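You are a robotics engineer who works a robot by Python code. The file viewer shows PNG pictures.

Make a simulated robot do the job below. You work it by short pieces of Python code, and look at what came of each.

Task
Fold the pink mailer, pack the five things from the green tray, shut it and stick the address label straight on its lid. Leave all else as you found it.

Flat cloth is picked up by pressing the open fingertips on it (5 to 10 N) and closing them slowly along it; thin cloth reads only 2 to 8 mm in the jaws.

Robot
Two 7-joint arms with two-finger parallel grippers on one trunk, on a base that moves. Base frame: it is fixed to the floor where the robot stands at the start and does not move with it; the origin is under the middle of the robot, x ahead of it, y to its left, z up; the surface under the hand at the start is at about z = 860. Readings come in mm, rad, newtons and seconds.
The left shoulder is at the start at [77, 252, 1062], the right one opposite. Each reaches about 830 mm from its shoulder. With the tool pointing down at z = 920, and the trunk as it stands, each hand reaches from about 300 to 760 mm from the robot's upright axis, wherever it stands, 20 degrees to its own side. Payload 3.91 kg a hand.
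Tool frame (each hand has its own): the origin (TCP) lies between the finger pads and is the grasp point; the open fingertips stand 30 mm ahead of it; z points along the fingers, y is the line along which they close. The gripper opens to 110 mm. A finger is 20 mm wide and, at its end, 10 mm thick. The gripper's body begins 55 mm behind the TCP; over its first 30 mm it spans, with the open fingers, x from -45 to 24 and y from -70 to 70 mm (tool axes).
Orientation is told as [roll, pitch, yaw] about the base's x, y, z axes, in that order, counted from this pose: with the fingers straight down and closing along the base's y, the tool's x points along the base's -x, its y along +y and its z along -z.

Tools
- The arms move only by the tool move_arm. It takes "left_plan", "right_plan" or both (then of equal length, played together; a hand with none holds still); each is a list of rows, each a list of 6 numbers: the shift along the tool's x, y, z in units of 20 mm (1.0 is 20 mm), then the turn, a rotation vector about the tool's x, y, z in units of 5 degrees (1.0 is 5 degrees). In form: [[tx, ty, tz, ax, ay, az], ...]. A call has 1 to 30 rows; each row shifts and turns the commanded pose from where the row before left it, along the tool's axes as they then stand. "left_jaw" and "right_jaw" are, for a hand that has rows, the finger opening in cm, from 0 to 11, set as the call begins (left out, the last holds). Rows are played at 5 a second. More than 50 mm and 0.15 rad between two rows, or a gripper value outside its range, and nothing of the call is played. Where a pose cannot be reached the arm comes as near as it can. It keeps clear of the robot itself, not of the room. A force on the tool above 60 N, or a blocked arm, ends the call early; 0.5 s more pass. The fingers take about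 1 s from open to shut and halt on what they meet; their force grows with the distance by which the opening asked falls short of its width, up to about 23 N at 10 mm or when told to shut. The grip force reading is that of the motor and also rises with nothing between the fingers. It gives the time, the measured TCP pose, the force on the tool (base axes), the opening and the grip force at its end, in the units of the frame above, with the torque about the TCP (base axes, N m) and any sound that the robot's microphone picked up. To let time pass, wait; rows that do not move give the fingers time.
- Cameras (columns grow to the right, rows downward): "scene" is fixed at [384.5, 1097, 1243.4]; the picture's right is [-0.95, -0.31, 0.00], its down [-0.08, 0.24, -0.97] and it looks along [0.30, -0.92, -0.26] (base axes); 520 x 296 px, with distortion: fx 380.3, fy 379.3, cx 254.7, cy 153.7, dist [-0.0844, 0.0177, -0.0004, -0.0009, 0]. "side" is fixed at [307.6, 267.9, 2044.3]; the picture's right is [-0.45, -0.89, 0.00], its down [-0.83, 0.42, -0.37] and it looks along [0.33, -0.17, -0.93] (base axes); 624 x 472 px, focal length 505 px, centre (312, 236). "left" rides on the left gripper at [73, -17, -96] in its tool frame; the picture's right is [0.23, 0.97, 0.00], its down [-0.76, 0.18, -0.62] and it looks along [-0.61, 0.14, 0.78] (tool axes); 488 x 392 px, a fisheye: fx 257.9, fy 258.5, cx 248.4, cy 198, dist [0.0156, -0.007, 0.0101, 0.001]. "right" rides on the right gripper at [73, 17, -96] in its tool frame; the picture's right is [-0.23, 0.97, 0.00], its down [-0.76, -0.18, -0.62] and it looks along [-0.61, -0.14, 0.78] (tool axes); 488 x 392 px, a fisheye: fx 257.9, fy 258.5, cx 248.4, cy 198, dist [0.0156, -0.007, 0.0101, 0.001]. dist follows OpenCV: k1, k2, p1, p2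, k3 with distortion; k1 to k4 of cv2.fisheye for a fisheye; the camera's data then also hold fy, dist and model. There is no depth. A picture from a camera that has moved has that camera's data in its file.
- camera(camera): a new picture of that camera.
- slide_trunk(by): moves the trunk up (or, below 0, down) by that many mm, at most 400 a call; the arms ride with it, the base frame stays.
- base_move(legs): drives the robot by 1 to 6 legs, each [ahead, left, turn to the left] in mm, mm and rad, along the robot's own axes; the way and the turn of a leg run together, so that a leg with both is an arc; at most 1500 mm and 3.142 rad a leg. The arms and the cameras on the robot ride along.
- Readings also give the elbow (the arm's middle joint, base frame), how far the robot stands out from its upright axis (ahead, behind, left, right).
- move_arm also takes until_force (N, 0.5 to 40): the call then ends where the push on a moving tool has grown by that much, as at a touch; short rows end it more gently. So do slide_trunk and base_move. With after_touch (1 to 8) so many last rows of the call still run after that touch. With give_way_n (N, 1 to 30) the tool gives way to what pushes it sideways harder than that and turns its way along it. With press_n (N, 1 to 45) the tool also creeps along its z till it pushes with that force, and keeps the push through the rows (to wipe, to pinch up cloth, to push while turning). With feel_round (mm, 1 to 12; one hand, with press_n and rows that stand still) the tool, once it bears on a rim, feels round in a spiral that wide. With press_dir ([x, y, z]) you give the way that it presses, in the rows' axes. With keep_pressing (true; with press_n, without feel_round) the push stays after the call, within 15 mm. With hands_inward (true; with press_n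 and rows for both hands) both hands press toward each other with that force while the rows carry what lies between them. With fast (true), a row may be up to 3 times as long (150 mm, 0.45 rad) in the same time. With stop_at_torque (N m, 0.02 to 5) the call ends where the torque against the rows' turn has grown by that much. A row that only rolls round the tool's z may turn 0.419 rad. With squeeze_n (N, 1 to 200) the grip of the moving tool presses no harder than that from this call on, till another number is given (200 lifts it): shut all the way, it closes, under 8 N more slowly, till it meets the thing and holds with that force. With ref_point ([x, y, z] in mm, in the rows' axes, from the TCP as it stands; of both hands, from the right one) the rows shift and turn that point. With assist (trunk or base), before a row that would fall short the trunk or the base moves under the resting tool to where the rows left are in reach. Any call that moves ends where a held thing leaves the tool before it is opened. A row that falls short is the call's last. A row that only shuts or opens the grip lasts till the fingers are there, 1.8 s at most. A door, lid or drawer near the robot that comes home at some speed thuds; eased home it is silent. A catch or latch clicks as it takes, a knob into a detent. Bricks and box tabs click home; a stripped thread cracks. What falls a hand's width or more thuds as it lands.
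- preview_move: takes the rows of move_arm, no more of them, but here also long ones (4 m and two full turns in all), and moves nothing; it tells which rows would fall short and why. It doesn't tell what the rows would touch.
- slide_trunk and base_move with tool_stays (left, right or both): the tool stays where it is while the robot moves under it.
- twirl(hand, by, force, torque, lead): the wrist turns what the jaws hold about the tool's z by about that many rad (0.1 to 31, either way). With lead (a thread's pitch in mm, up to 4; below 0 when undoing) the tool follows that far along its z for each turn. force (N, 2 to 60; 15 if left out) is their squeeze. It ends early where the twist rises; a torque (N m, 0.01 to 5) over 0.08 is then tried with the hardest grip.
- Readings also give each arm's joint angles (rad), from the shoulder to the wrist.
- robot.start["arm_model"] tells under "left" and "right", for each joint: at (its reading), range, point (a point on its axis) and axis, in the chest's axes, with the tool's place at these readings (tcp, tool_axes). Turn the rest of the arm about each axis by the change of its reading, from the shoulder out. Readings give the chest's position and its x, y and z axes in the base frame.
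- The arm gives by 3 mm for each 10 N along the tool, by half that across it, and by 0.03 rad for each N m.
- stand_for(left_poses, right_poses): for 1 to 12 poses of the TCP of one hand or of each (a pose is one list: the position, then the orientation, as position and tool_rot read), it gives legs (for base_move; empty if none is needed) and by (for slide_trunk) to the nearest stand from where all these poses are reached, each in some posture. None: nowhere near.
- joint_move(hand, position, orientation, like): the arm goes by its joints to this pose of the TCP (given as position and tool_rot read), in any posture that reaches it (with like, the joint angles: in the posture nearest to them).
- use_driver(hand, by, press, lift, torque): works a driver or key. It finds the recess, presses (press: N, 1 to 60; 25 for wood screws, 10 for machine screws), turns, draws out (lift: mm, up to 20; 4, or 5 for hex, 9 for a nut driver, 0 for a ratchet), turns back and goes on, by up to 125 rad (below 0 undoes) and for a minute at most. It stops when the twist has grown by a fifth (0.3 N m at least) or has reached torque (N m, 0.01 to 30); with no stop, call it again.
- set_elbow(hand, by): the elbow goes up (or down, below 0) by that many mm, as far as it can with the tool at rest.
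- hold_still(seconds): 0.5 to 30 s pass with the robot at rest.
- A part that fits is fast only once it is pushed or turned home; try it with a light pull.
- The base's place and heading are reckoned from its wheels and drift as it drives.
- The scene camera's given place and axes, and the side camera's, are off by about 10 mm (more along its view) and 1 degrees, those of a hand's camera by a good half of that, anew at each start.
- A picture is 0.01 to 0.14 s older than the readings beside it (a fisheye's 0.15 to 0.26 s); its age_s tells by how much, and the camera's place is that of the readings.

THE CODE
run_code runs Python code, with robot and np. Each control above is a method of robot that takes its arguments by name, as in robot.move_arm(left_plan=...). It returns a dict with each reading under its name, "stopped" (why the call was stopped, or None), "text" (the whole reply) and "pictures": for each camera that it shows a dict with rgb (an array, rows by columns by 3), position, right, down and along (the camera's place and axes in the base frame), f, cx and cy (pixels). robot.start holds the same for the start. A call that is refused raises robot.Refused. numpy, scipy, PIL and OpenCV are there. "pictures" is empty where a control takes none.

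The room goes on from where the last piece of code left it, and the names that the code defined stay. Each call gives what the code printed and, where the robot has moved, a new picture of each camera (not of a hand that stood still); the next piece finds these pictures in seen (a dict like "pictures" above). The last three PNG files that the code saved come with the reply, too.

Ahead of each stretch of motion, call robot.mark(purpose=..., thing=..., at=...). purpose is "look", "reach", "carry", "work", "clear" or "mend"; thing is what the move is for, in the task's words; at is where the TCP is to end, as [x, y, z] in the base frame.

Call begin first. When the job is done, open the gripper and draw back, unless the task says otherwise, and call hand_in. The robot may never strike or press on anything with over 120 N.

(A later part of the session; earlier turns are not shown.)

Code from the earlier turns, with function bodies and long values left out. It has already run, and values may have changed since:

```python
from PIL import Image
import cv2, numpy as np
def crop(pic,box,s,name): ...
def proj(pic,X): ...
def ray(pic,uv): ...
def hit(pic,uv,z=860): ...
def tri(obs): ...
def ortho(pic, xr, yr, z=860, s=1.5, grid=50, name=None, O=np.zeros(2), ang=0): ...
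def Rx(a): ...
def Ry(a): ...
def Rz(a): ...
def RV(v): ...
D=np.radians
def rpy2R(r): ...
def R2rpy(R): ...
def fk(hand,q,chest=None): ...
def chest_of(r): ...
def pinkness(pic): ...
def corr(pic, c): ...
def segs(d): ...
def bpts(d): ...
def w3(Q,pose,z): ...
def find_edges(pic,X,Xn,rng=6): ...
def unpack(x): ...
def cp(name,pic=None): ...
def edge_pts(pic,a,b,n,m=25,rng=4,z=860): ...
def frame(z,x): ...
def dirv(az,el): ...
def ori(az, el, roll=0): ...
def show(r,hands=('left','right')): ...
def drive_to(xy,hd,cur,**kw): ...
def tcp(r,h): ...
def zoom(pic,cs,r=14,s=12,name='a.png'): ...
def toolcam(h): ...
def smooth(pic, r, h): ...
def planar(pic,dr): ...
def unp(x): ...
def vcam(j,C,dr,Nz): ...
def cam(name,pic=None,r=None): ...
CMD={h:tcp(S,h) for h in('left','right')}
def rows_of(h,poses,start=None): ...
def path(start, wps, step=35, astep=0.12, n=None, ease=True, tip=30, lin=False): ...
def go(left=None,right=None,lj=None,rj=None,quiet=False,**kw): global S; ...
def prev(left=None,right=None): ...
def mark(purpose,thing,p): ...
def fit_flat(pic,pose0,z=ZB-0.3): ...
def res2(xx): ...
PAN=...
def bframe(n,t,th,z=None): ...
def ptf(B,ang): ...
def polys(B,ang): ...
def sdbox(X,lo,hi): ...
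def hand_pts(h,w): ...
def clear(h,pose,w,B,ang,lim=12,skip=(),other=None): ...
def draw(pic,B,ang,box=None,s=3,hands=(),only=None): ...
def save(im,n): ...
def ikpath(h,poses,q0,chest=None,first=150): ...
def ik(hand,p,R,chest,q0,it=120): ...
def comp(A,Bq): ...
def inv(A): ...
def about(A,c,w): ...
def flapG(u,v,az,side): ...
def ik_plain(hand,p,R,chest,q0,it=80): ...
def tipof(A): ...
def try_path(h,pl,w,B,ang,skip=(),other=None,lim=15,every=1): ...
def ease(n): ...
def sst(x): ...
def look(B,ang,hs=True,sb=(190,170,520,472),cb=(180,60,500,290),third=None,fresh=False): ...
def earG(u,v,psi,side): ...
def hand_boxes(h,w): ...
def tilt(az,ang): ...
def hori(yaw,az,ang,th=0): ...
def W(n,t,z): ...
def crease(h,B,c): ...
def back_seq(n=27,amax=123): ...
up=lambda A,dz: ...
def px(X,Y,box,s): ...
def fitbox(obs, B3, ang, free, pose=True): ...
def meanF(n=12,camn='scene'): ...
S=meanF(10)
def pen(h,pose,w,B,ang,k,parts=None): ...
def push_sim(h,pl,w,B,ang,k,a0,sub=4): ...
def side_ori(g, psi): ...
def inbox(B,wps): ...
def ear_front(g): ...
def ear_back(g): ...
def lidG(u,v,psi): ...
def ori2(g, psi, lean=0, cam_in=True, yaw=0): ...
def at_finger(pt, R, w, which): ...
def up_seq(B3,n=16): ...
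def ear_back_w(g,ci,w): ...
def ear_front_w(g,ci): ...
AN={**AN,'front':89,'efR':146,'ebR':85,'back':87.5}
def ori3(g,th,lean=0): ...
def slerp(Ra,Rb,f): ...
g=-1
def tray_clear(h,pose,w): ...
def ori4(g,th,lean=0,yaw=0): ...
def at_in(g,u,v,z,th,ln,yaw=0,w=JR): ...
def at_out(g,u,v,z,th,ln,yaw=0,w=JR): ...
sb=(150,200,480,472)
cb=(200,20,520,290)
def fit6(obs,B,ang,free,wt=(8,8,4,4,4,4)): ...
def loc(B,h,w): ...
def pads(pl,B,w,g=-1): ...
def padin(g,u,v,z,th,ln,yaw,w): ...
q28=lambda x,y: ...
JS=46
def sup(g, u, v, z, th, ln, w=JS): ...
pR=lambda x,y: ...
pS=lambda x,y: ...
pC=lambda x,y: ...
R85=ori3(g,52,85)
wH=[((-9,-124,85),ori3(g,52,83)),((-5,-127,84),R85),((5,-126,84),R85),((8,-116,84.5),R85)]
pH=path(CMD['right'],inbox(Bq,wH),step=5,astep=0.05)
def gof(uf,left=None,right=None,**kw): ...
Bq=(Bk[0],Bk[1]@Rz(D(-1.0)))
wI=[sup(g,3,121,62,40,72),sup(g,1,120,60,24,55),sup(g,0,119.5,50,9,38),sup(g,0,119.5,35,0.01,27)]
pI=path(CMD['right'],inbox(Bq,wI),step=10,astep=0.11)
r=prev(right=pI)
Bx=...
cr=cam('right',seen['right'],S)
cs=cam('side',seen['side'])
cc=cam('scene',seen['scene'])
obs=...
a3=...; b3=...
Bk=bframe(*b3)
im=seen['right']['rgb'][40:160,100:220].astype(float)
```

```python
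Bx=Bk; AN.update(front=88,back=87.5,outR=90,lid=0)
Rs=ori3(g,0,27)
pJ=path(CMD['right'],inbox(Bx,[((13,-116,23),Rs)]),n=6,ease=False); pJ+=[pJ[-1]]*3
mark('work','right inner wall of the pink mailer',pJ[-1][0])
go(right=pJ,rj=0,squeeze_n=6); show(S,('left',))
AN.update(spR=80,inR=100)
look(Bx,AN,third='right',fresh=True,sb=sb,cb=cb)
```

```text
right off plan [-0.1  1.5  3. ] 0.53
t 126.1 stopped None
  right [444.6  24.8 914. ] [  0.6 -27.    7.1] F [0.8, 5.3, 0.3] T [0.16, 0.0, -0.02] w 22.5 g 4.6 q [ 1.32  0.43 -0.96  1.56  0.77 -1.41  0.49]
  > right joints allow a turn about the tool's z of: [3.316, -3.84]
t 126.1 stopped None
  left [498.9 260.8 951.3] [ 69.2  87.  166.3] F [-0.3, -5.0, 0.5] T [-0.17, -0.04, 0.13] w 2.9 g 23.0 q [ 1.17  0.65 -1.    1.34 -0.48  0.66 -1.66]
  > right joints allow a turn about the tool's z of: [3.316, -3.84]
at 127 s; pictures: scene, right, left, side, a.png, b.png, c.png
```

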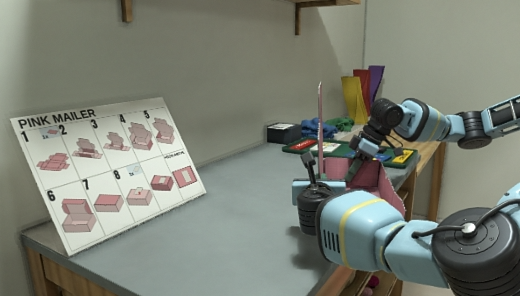

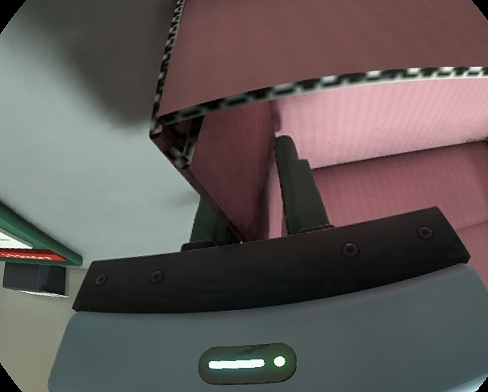

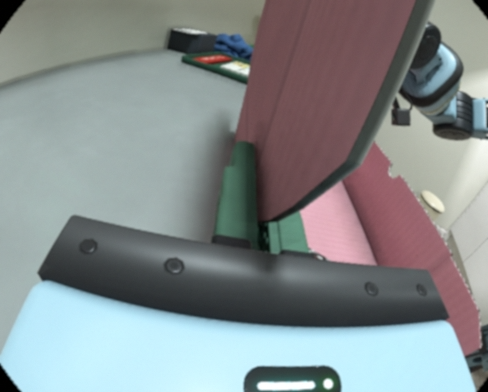

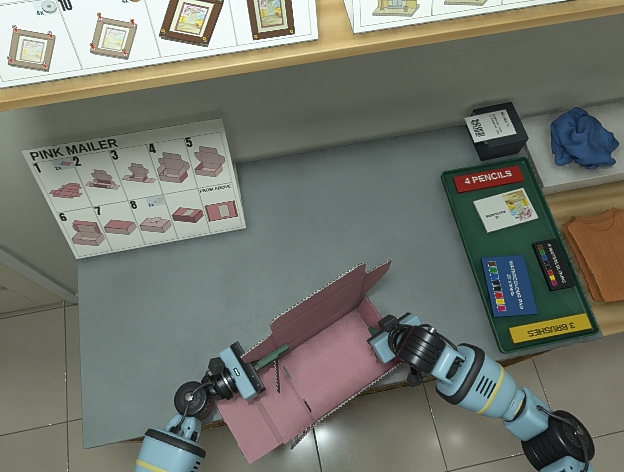

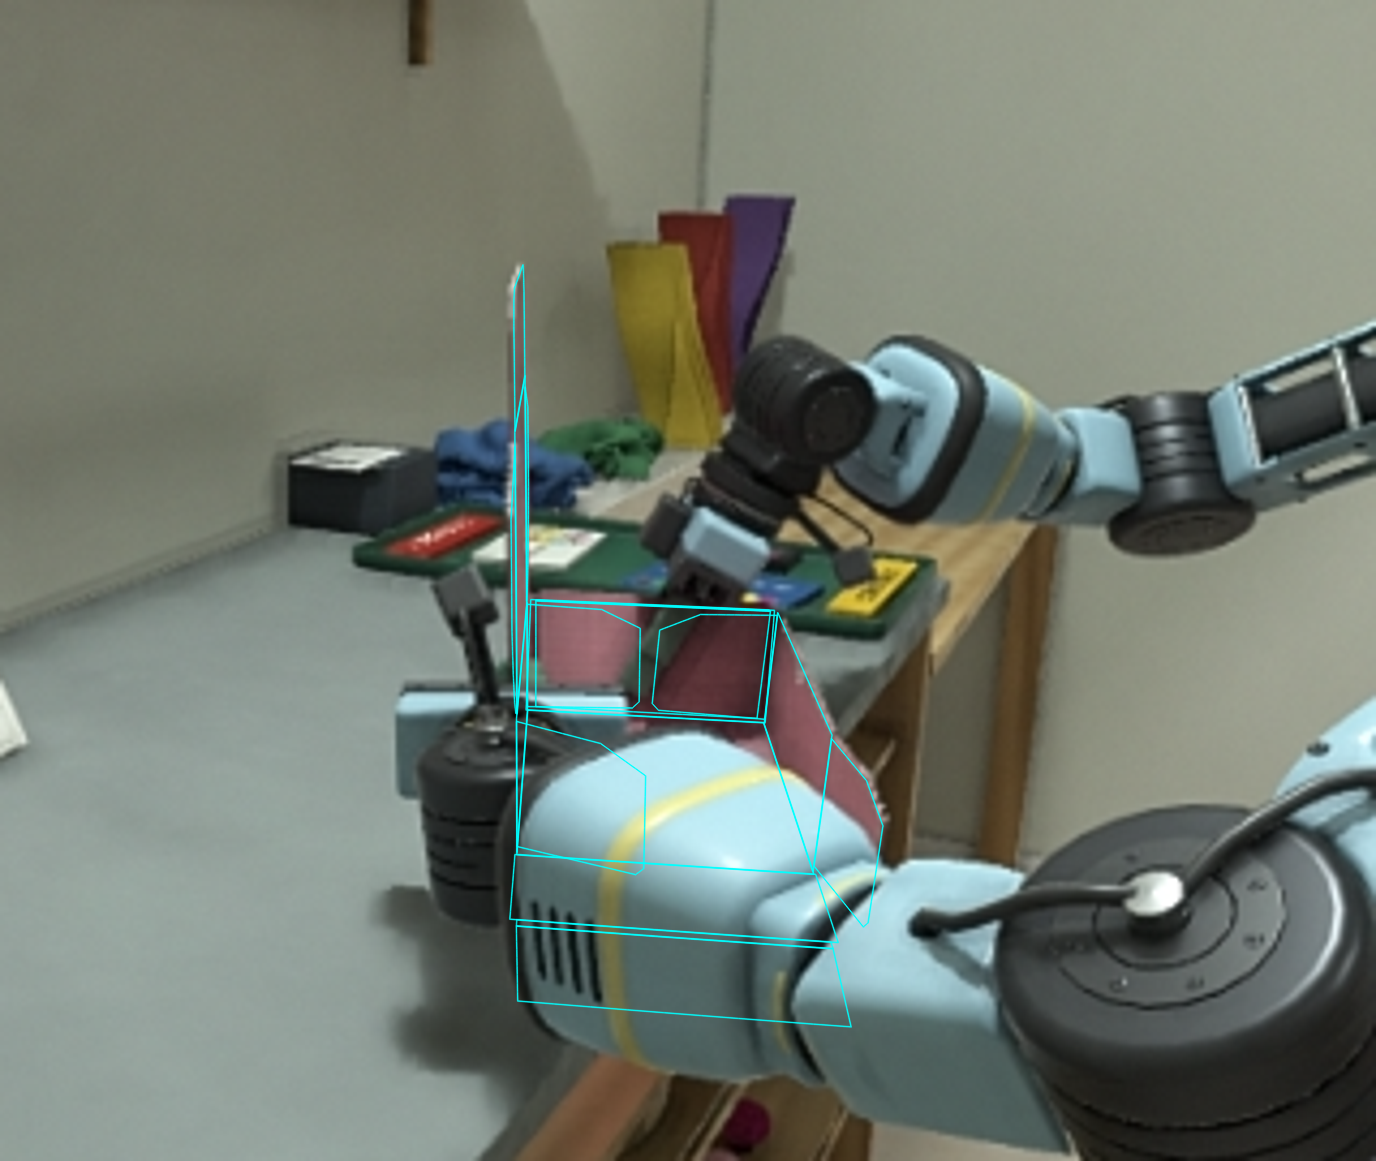

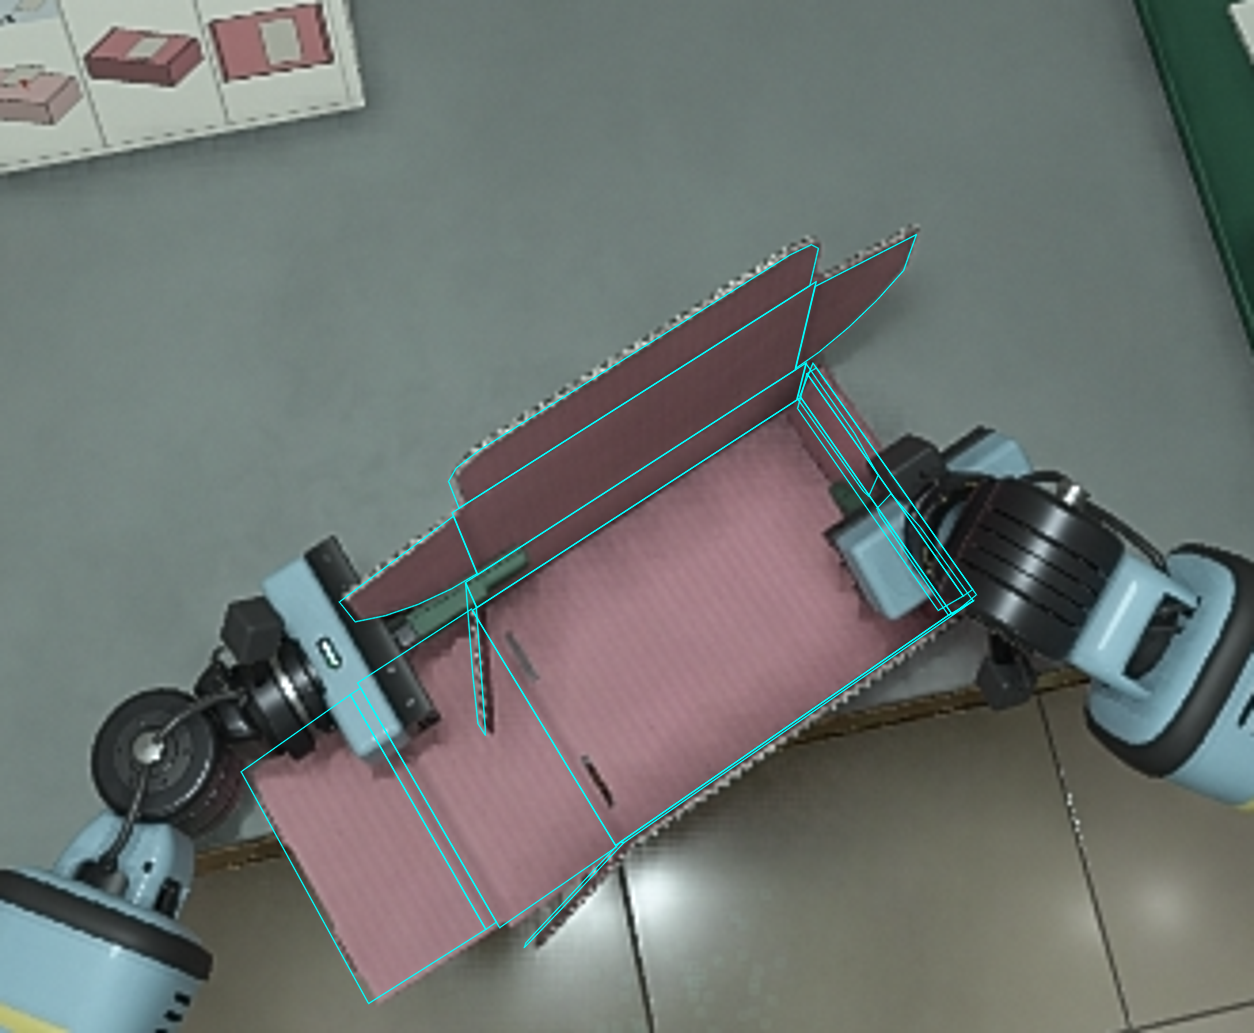

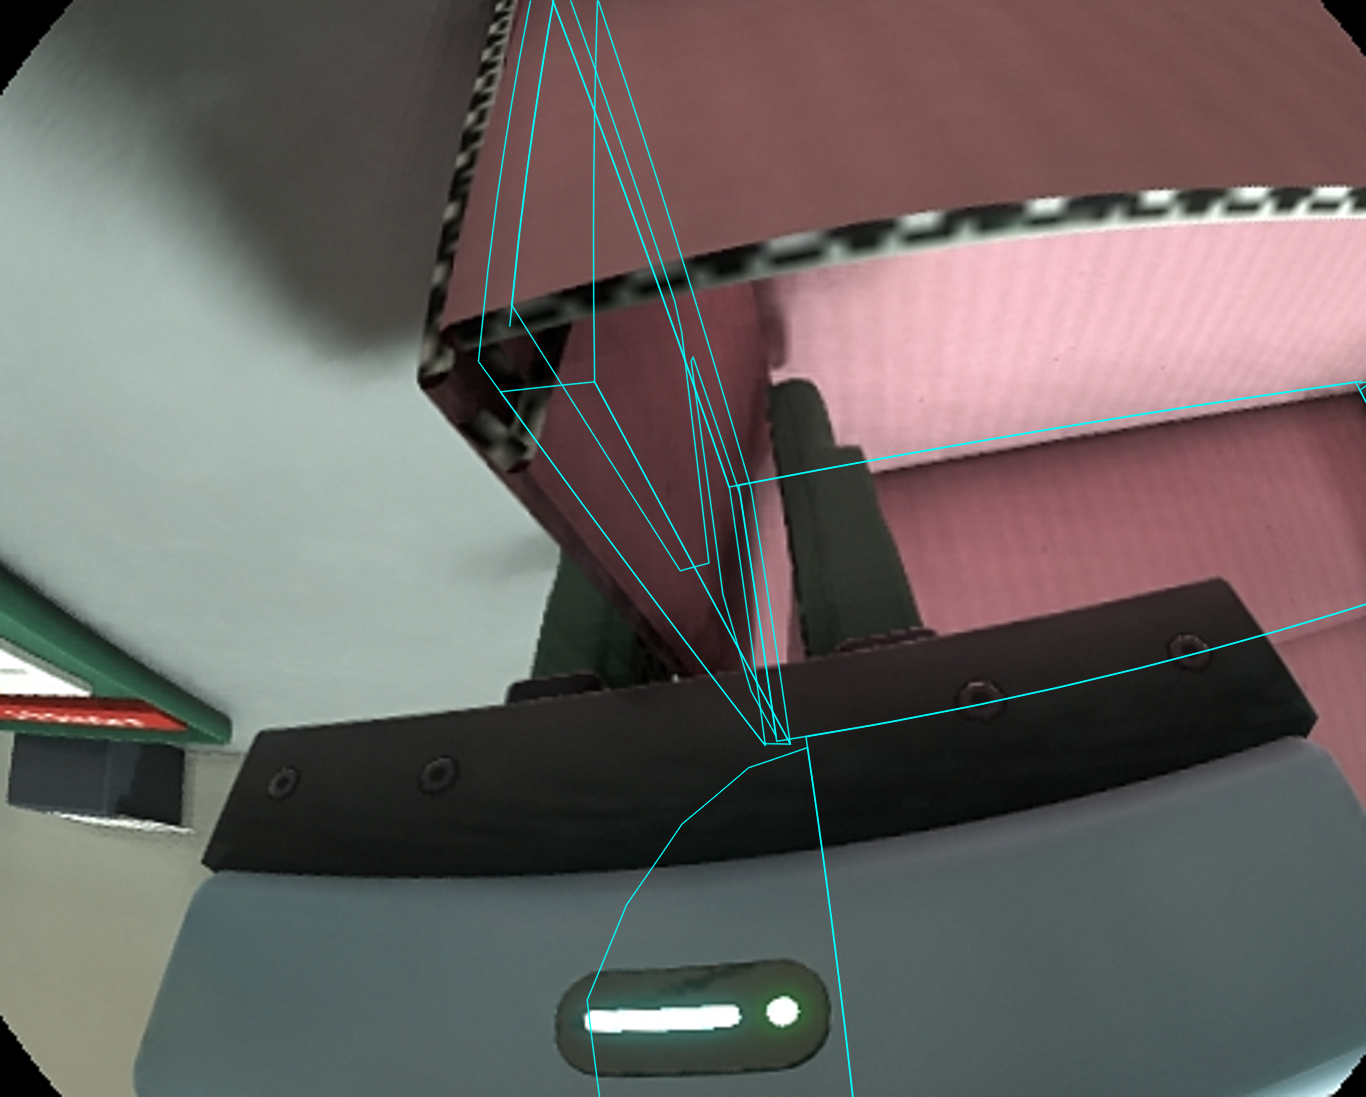

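```python
pK=path(CMD['right'],inbox(Bx,[((13,-117,20),Rs)]),n=3,ease=False); pK+=[pK[-1]]*3
mark('work','right inner wall of the pink mailer',pK[-1][0])
go(right=pK,rj=0,squeeze_n=14); show(S,('left',)); loc(Bx,'right',S['right_width'])
pic=robot.camera(camera='right')['pictures']['right']
im=pic['rgb'][60:260,120:320].astype(float); Image.fromarray(np.clip(255*(im/255)**0.55,0,255).astype('uint8')).resize((1200,1200),Image.LANCZOS).save('b.png')
pic=robot.camera(camera='scene')['pictures']['scene']; Image.fromarray(pic['rgb'][120:220,300:420]).resize((1440,1200),Image.LANCZOS).save('c.png')
```

```text
right off plan [-0.4 -1.2  1.5] 0.18
t 128.9 stopped None
  right [443.8  21.3 909.5] [  0.1 -27.    7.3] F [-0.9, 0.3, 0.5] T [0.08, -0.11, 0.01] w 9.1 g 12.6 q [ 1.31  0.43 -0.96  1.56  0.76 -1.41  0.48]
  > right joints allow a turn about the tool's z of: [3.316, -3.84]
t 128.9 stopped None
  left [500.5 263.  952.1] [ 63.4  86.8 160.6] F [1.2, -0.4, 0.5] T [0.13, 0.08, 0.02] w 2.9 g 23.0 q [ 1.17  0.66 -1.01  1.34 -0.48  0.67 -1.66]
  > right joints allow a turn about the tool's z of: [3.316, -3.84]
right tip [  12.2 -117.9   21.5] pads [  12.2 -122.4   21.5] [  12.2 -113.3   21.5] z [ 0.45  0.   -0.89]
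at 129 s; pictures: scene, right, left, side, b.png, c.png
```

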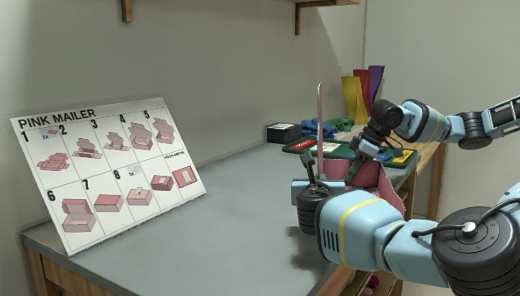

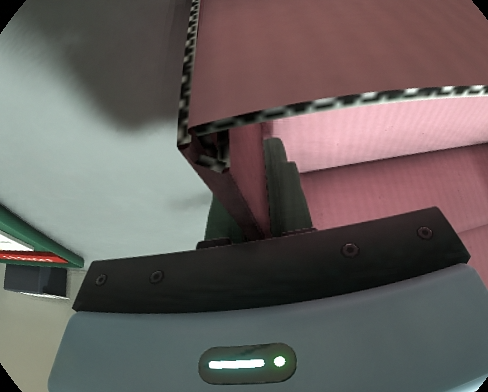

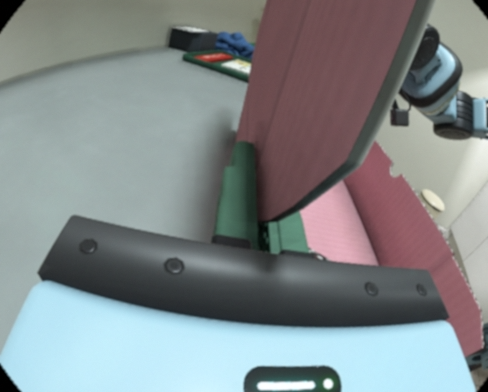

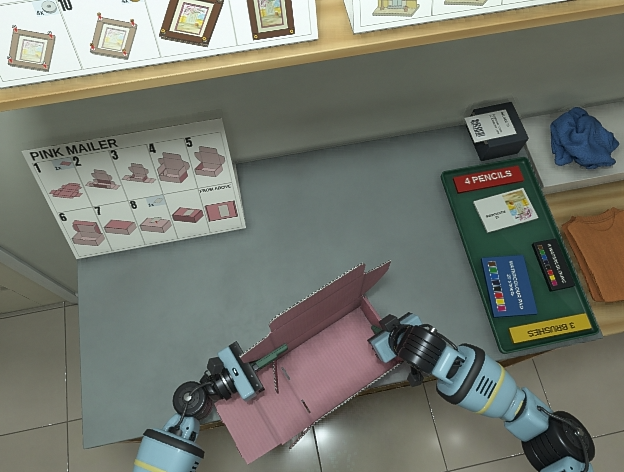

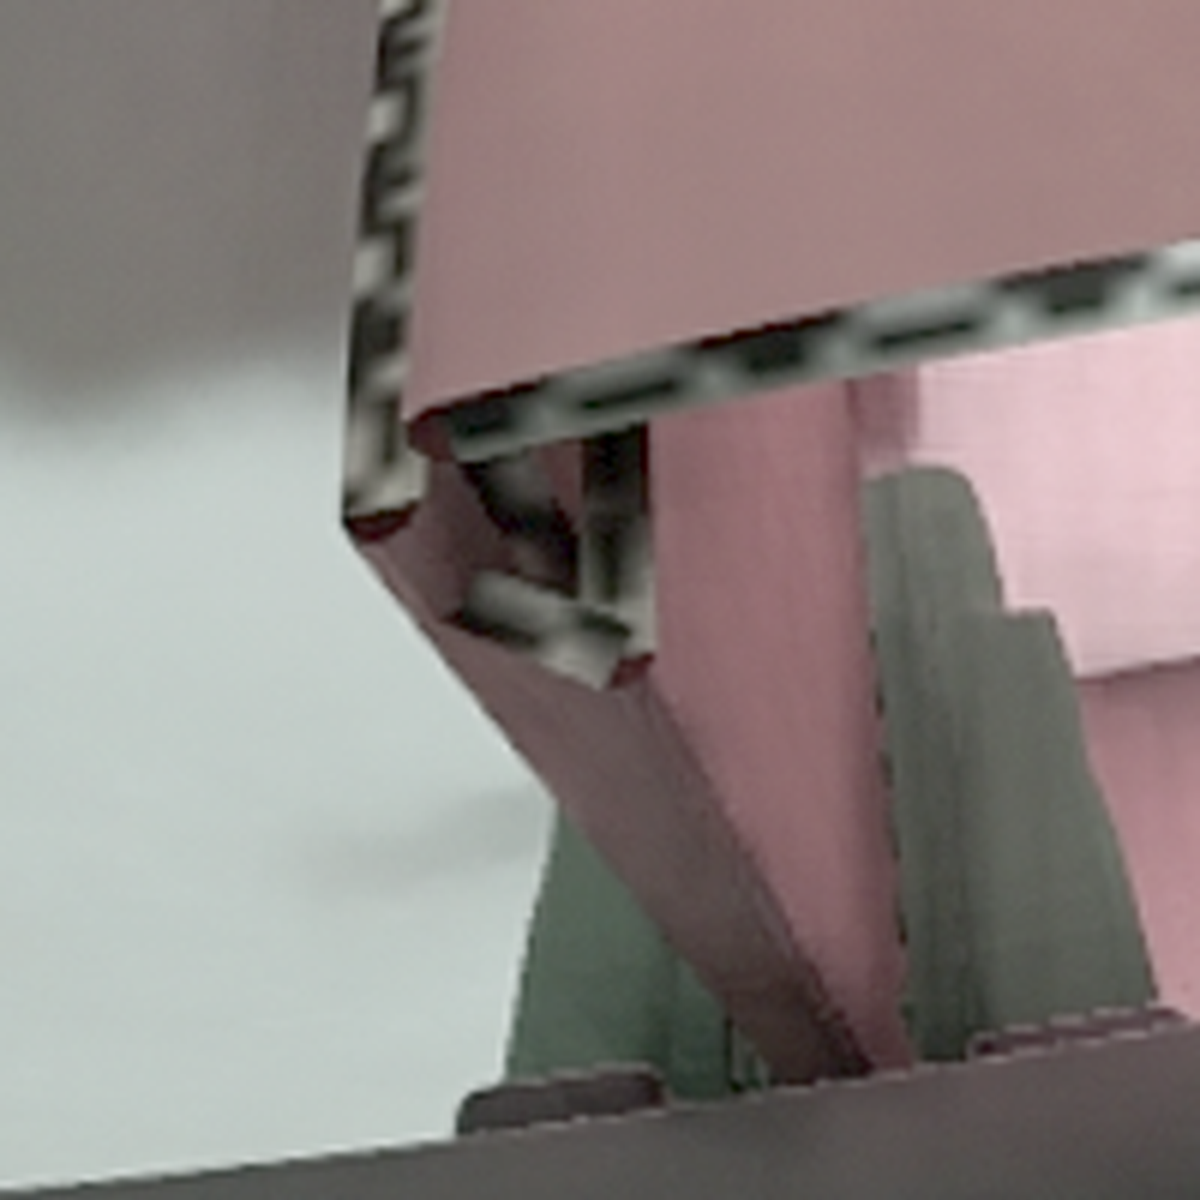

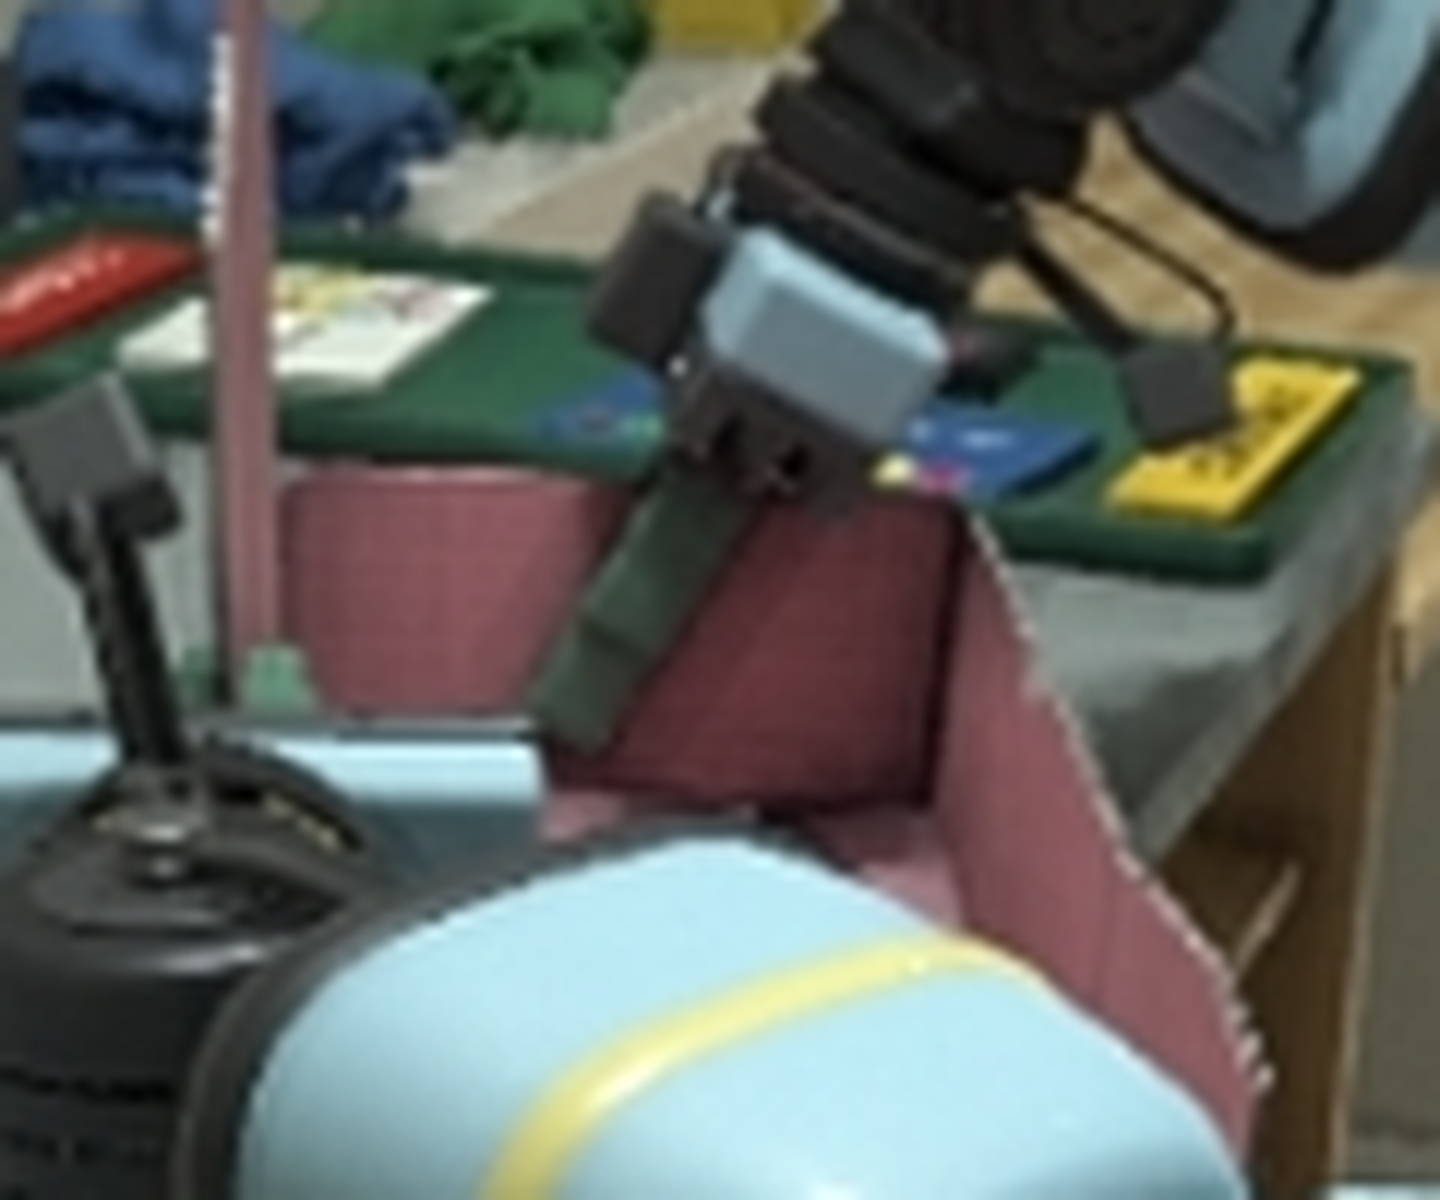

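```python
pP=path(CMD['right'],inbox(Bx,[((13,-117.5,4),Rs)]),n=8,ease=False)
mark('work','right wall tabs of the pink mailer',pP[-1][0])
gof(35,right=pP); show(S,('left',)); loc(Bx,'right',S['right_width']); print(S['text'][-400:])
def zoomR(box=(120,60,320,260),name='b.png',h='right'):
    pic=robot.camera(camera=h)['pictures'][h]
    im=pic['rgb'][box[1]:box[3],box[0]:box[2]].astype(float); s=1200//(box[2]-box[0]); Image.fromarray(np.clip(255*(im/255)**0.55,0,255).astype('uint8')).resize(((box[2]-box[0])*s,(box[3]-box[1])*s),Image.LANCZOS).save(name)
zoomR()
pic=robot.camera(camera='scene')['pictures']['scene']; Image.fromarray(pic['rgb'][120:220,300:420]).resize((1440,1200),Image.LANCZOS).save('c.png')
```

```text
right off plan [-0.5  0.2 13.3] 0.77
t 131.1 stopped None
  right [444.1  22.2 905.3] [  0.3 -27.7   7.3] F [-1.5, -1.4, 21.6] T [0.06, 0.03, 0.06] w 9.1 g 12.6 q [ 1.3   0.43 -0.96  1.55  0.75 -1.39  0.48]
  > right joints allow a turn about the tool's z of: [3.316, -3.84]
t 131.1 stopped None
  left [499.6 264.1 951.8] [ 60.7  86.9 157.9] F [2.1, 0.3, 0.3] T [0.15, 0.02, 0.09] w 2.9 g 23.4 q [ 1.17  0.66 -1.01  1.34 -0.48  0.66 -1.66]
  > right joints allow a turn about the tool's z of: [3.316, -3.84]
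right tip [  12.9 -116.9   17.4] pads [  13.  -121.5   17.4] [  12.9 -112.4   17.5] z [ 0.46  0.01 -0.89]
1, -0.96, 1.552, 0.75, -1.389, 0.48]
right_elbow: [97.9, -146.0, 1016.4]
right joints allow a turn about the tool's z of: [3.316, -3.84]
trunk travel left (down, up): [-446.0, 69.0]
robot x, y, heading: [-110.9, 288.0, -0.243]
stands out: [635.0, 280.0, 515.0, 448.0]
chest position: [-86.1, 280.4, 1194.1]
chest axes: [[0.9049, -0.2253, -0.3611], [0.2415, 0.9704, -0.0002], [0.3504, -0.087, 0.9325]]
at 131 s; pictures: scene, right, side, b.png, c.png
```

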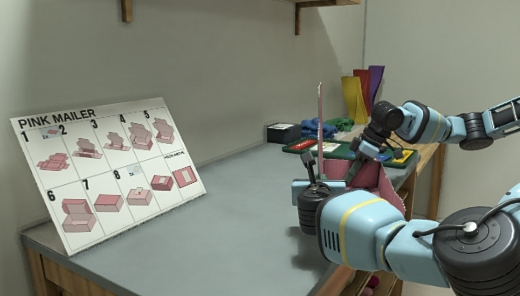

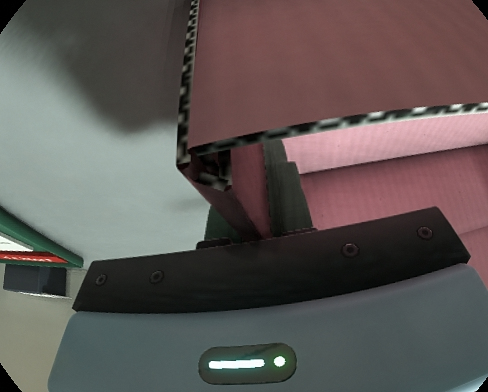

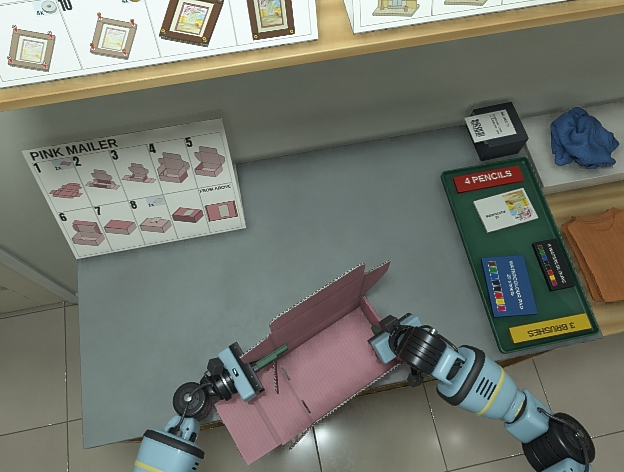

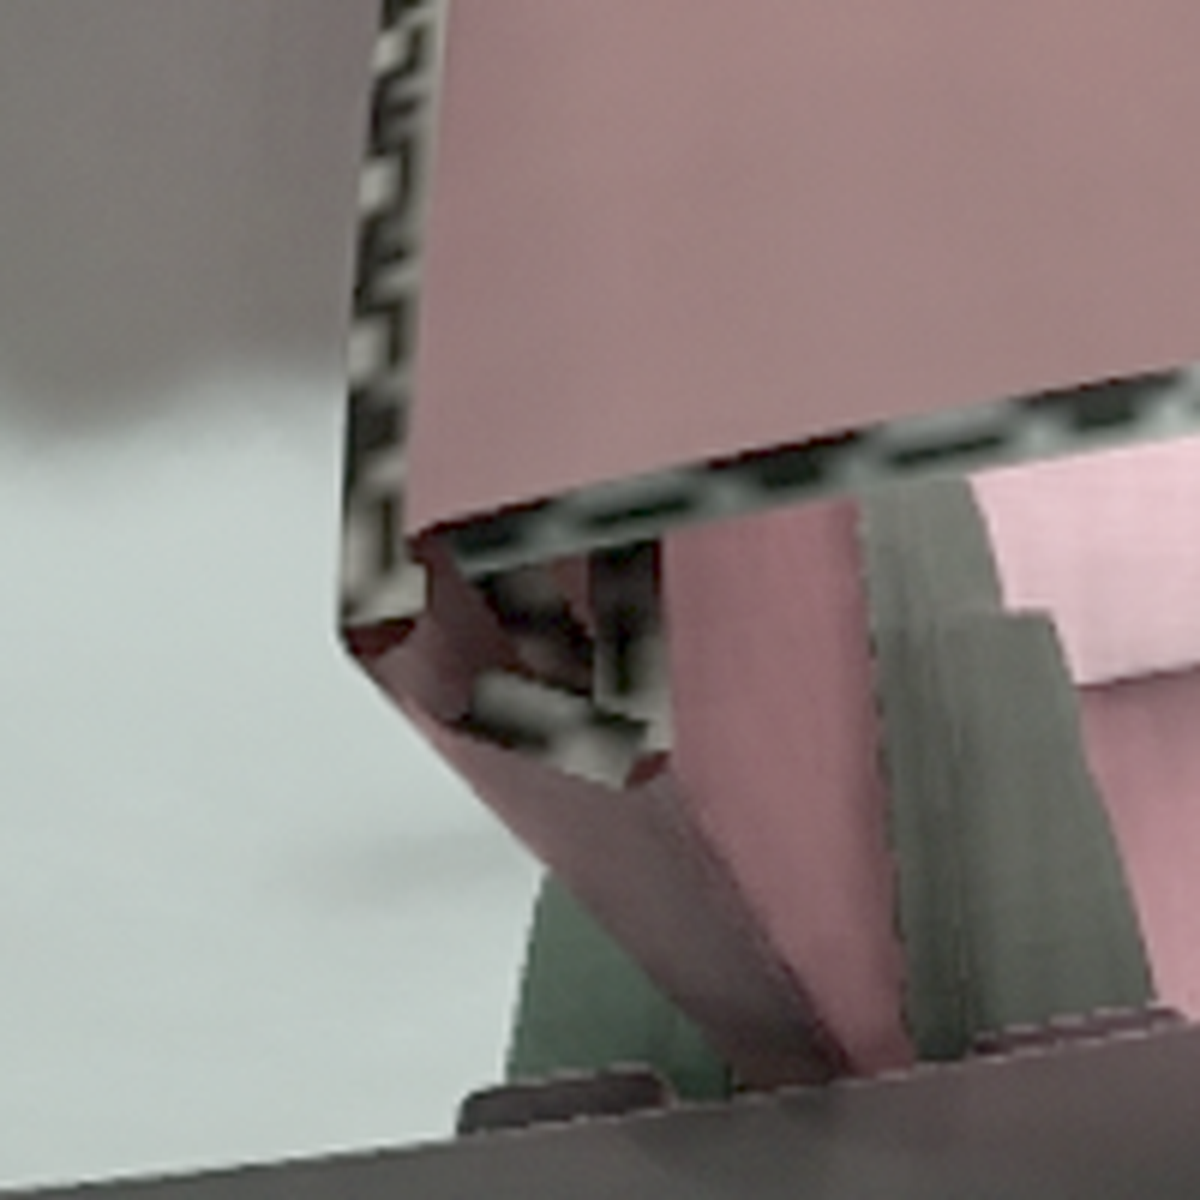

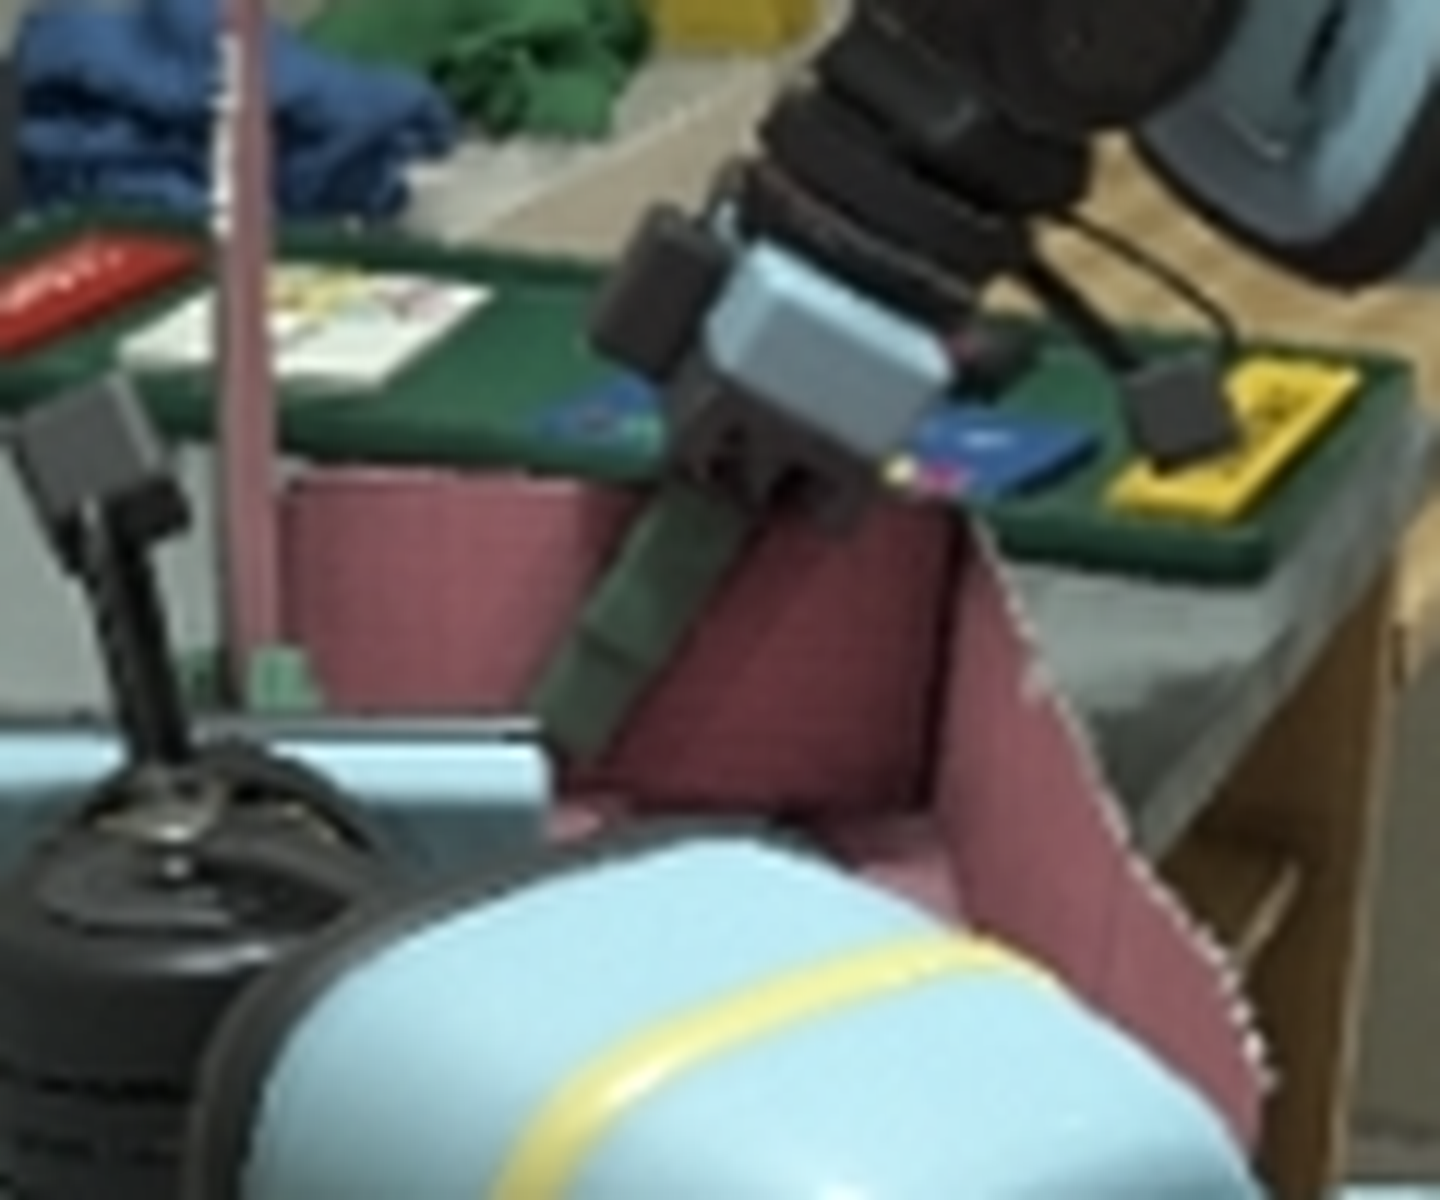

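```python
pP=path(CMD['right'],inbox(Bx,[((13,-117.5,-13),Rs)]),n=8,ease=False)
mark('work','right wall tabs of the pink mailer',tcp(S,'right')[0]-[0,0,5])
gof(20,right=pP); show(S,('left',)); loc(Bx,'right',S['right_width'])
print([k for k in S.keys()])
zoomR()
pic=robot.camera(camera='scene')['pictures']['scene']; Image.fromarray(pic['rgb'][120:220,300:420]).resize((1440,1200),Image.LANCZOS).save('c.png')
```

```text
right off plan [ 0.3  0.4 26.3] 0.74
t 133.5 stopped stopped in row 8 (right hand): the force on the tool changed by as much as was asked; the commanded pose now lies on the row's line, as far along as the tool got
  right [444.9  22.2 901.3] [  0.1 -26.4   7.6] F [-0.4, 0.4, 2.0] T [0.03, 0.37, 0.02] w 9.4 g 13.2 q [ 1.31  0.42 -0.96  1.53  0.76 -1.4   0.47]
  > right joints allow a turn about the tool's z of: [3.316, -3.84]
  > heard: click, click
  > stopped in row 8 (right hand): the force on the tool changed by as much as was asked; the commanded pose now lies on the row's line, as far along as the tool got
t 133.5 stopped stopped in row 8 (right hand): the force on the tool changed by as much as was asked; the commanded pose now lies on the row's line, as far along as the tool got
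  left [499.5 264.2 952.5] [ 63.1  87.2 160.4] F [0.8, 0.7, -0.2] T [-0.22, -0.07, 0.04] w 2.9 g 22.9 q [ 1.17  0.66 -1.    1.34 -0.48  0.66 -1.66]
  > right joints allow a turn about the tool's z of: [3.316, -3.84]
  > heard: click, click
  > stopped in row 8 (right hand): the force on the tool changed by as much as was asked; the commanded pose now lies on the row's line, as far along as the tool got
right tip [  13.1 -117.1   13.1] pads [  13.2 -121.8   13.1] [  13.1 -112.4   13.1] z [ 0.44  0.   -0.9 ]
['stopped', 'text', 'time_s', 'left_position', 'left_tool_rot', 'left_contact_force', 'left_ft_torque', 'left_width', 'left_finger_force', 'left_joint angles', 'left_elbow', 'right_position', 'right_tool_rot', 'right_contact_force', 'right_ft_torque', 'right_width', 'right_finger_force', 'right_joint angles', 'right_elbow', "right joints allow a turn about the tool's z of", 'trunk travel left (down, up)', 'robot x, y, heading', 'stands out', 'chest position', 'chest axes', 'heard', 'stopped in row 8 (right hand)', 'pictures']
at 133 s; pictures: scene, right, side, b.png, c.png
```

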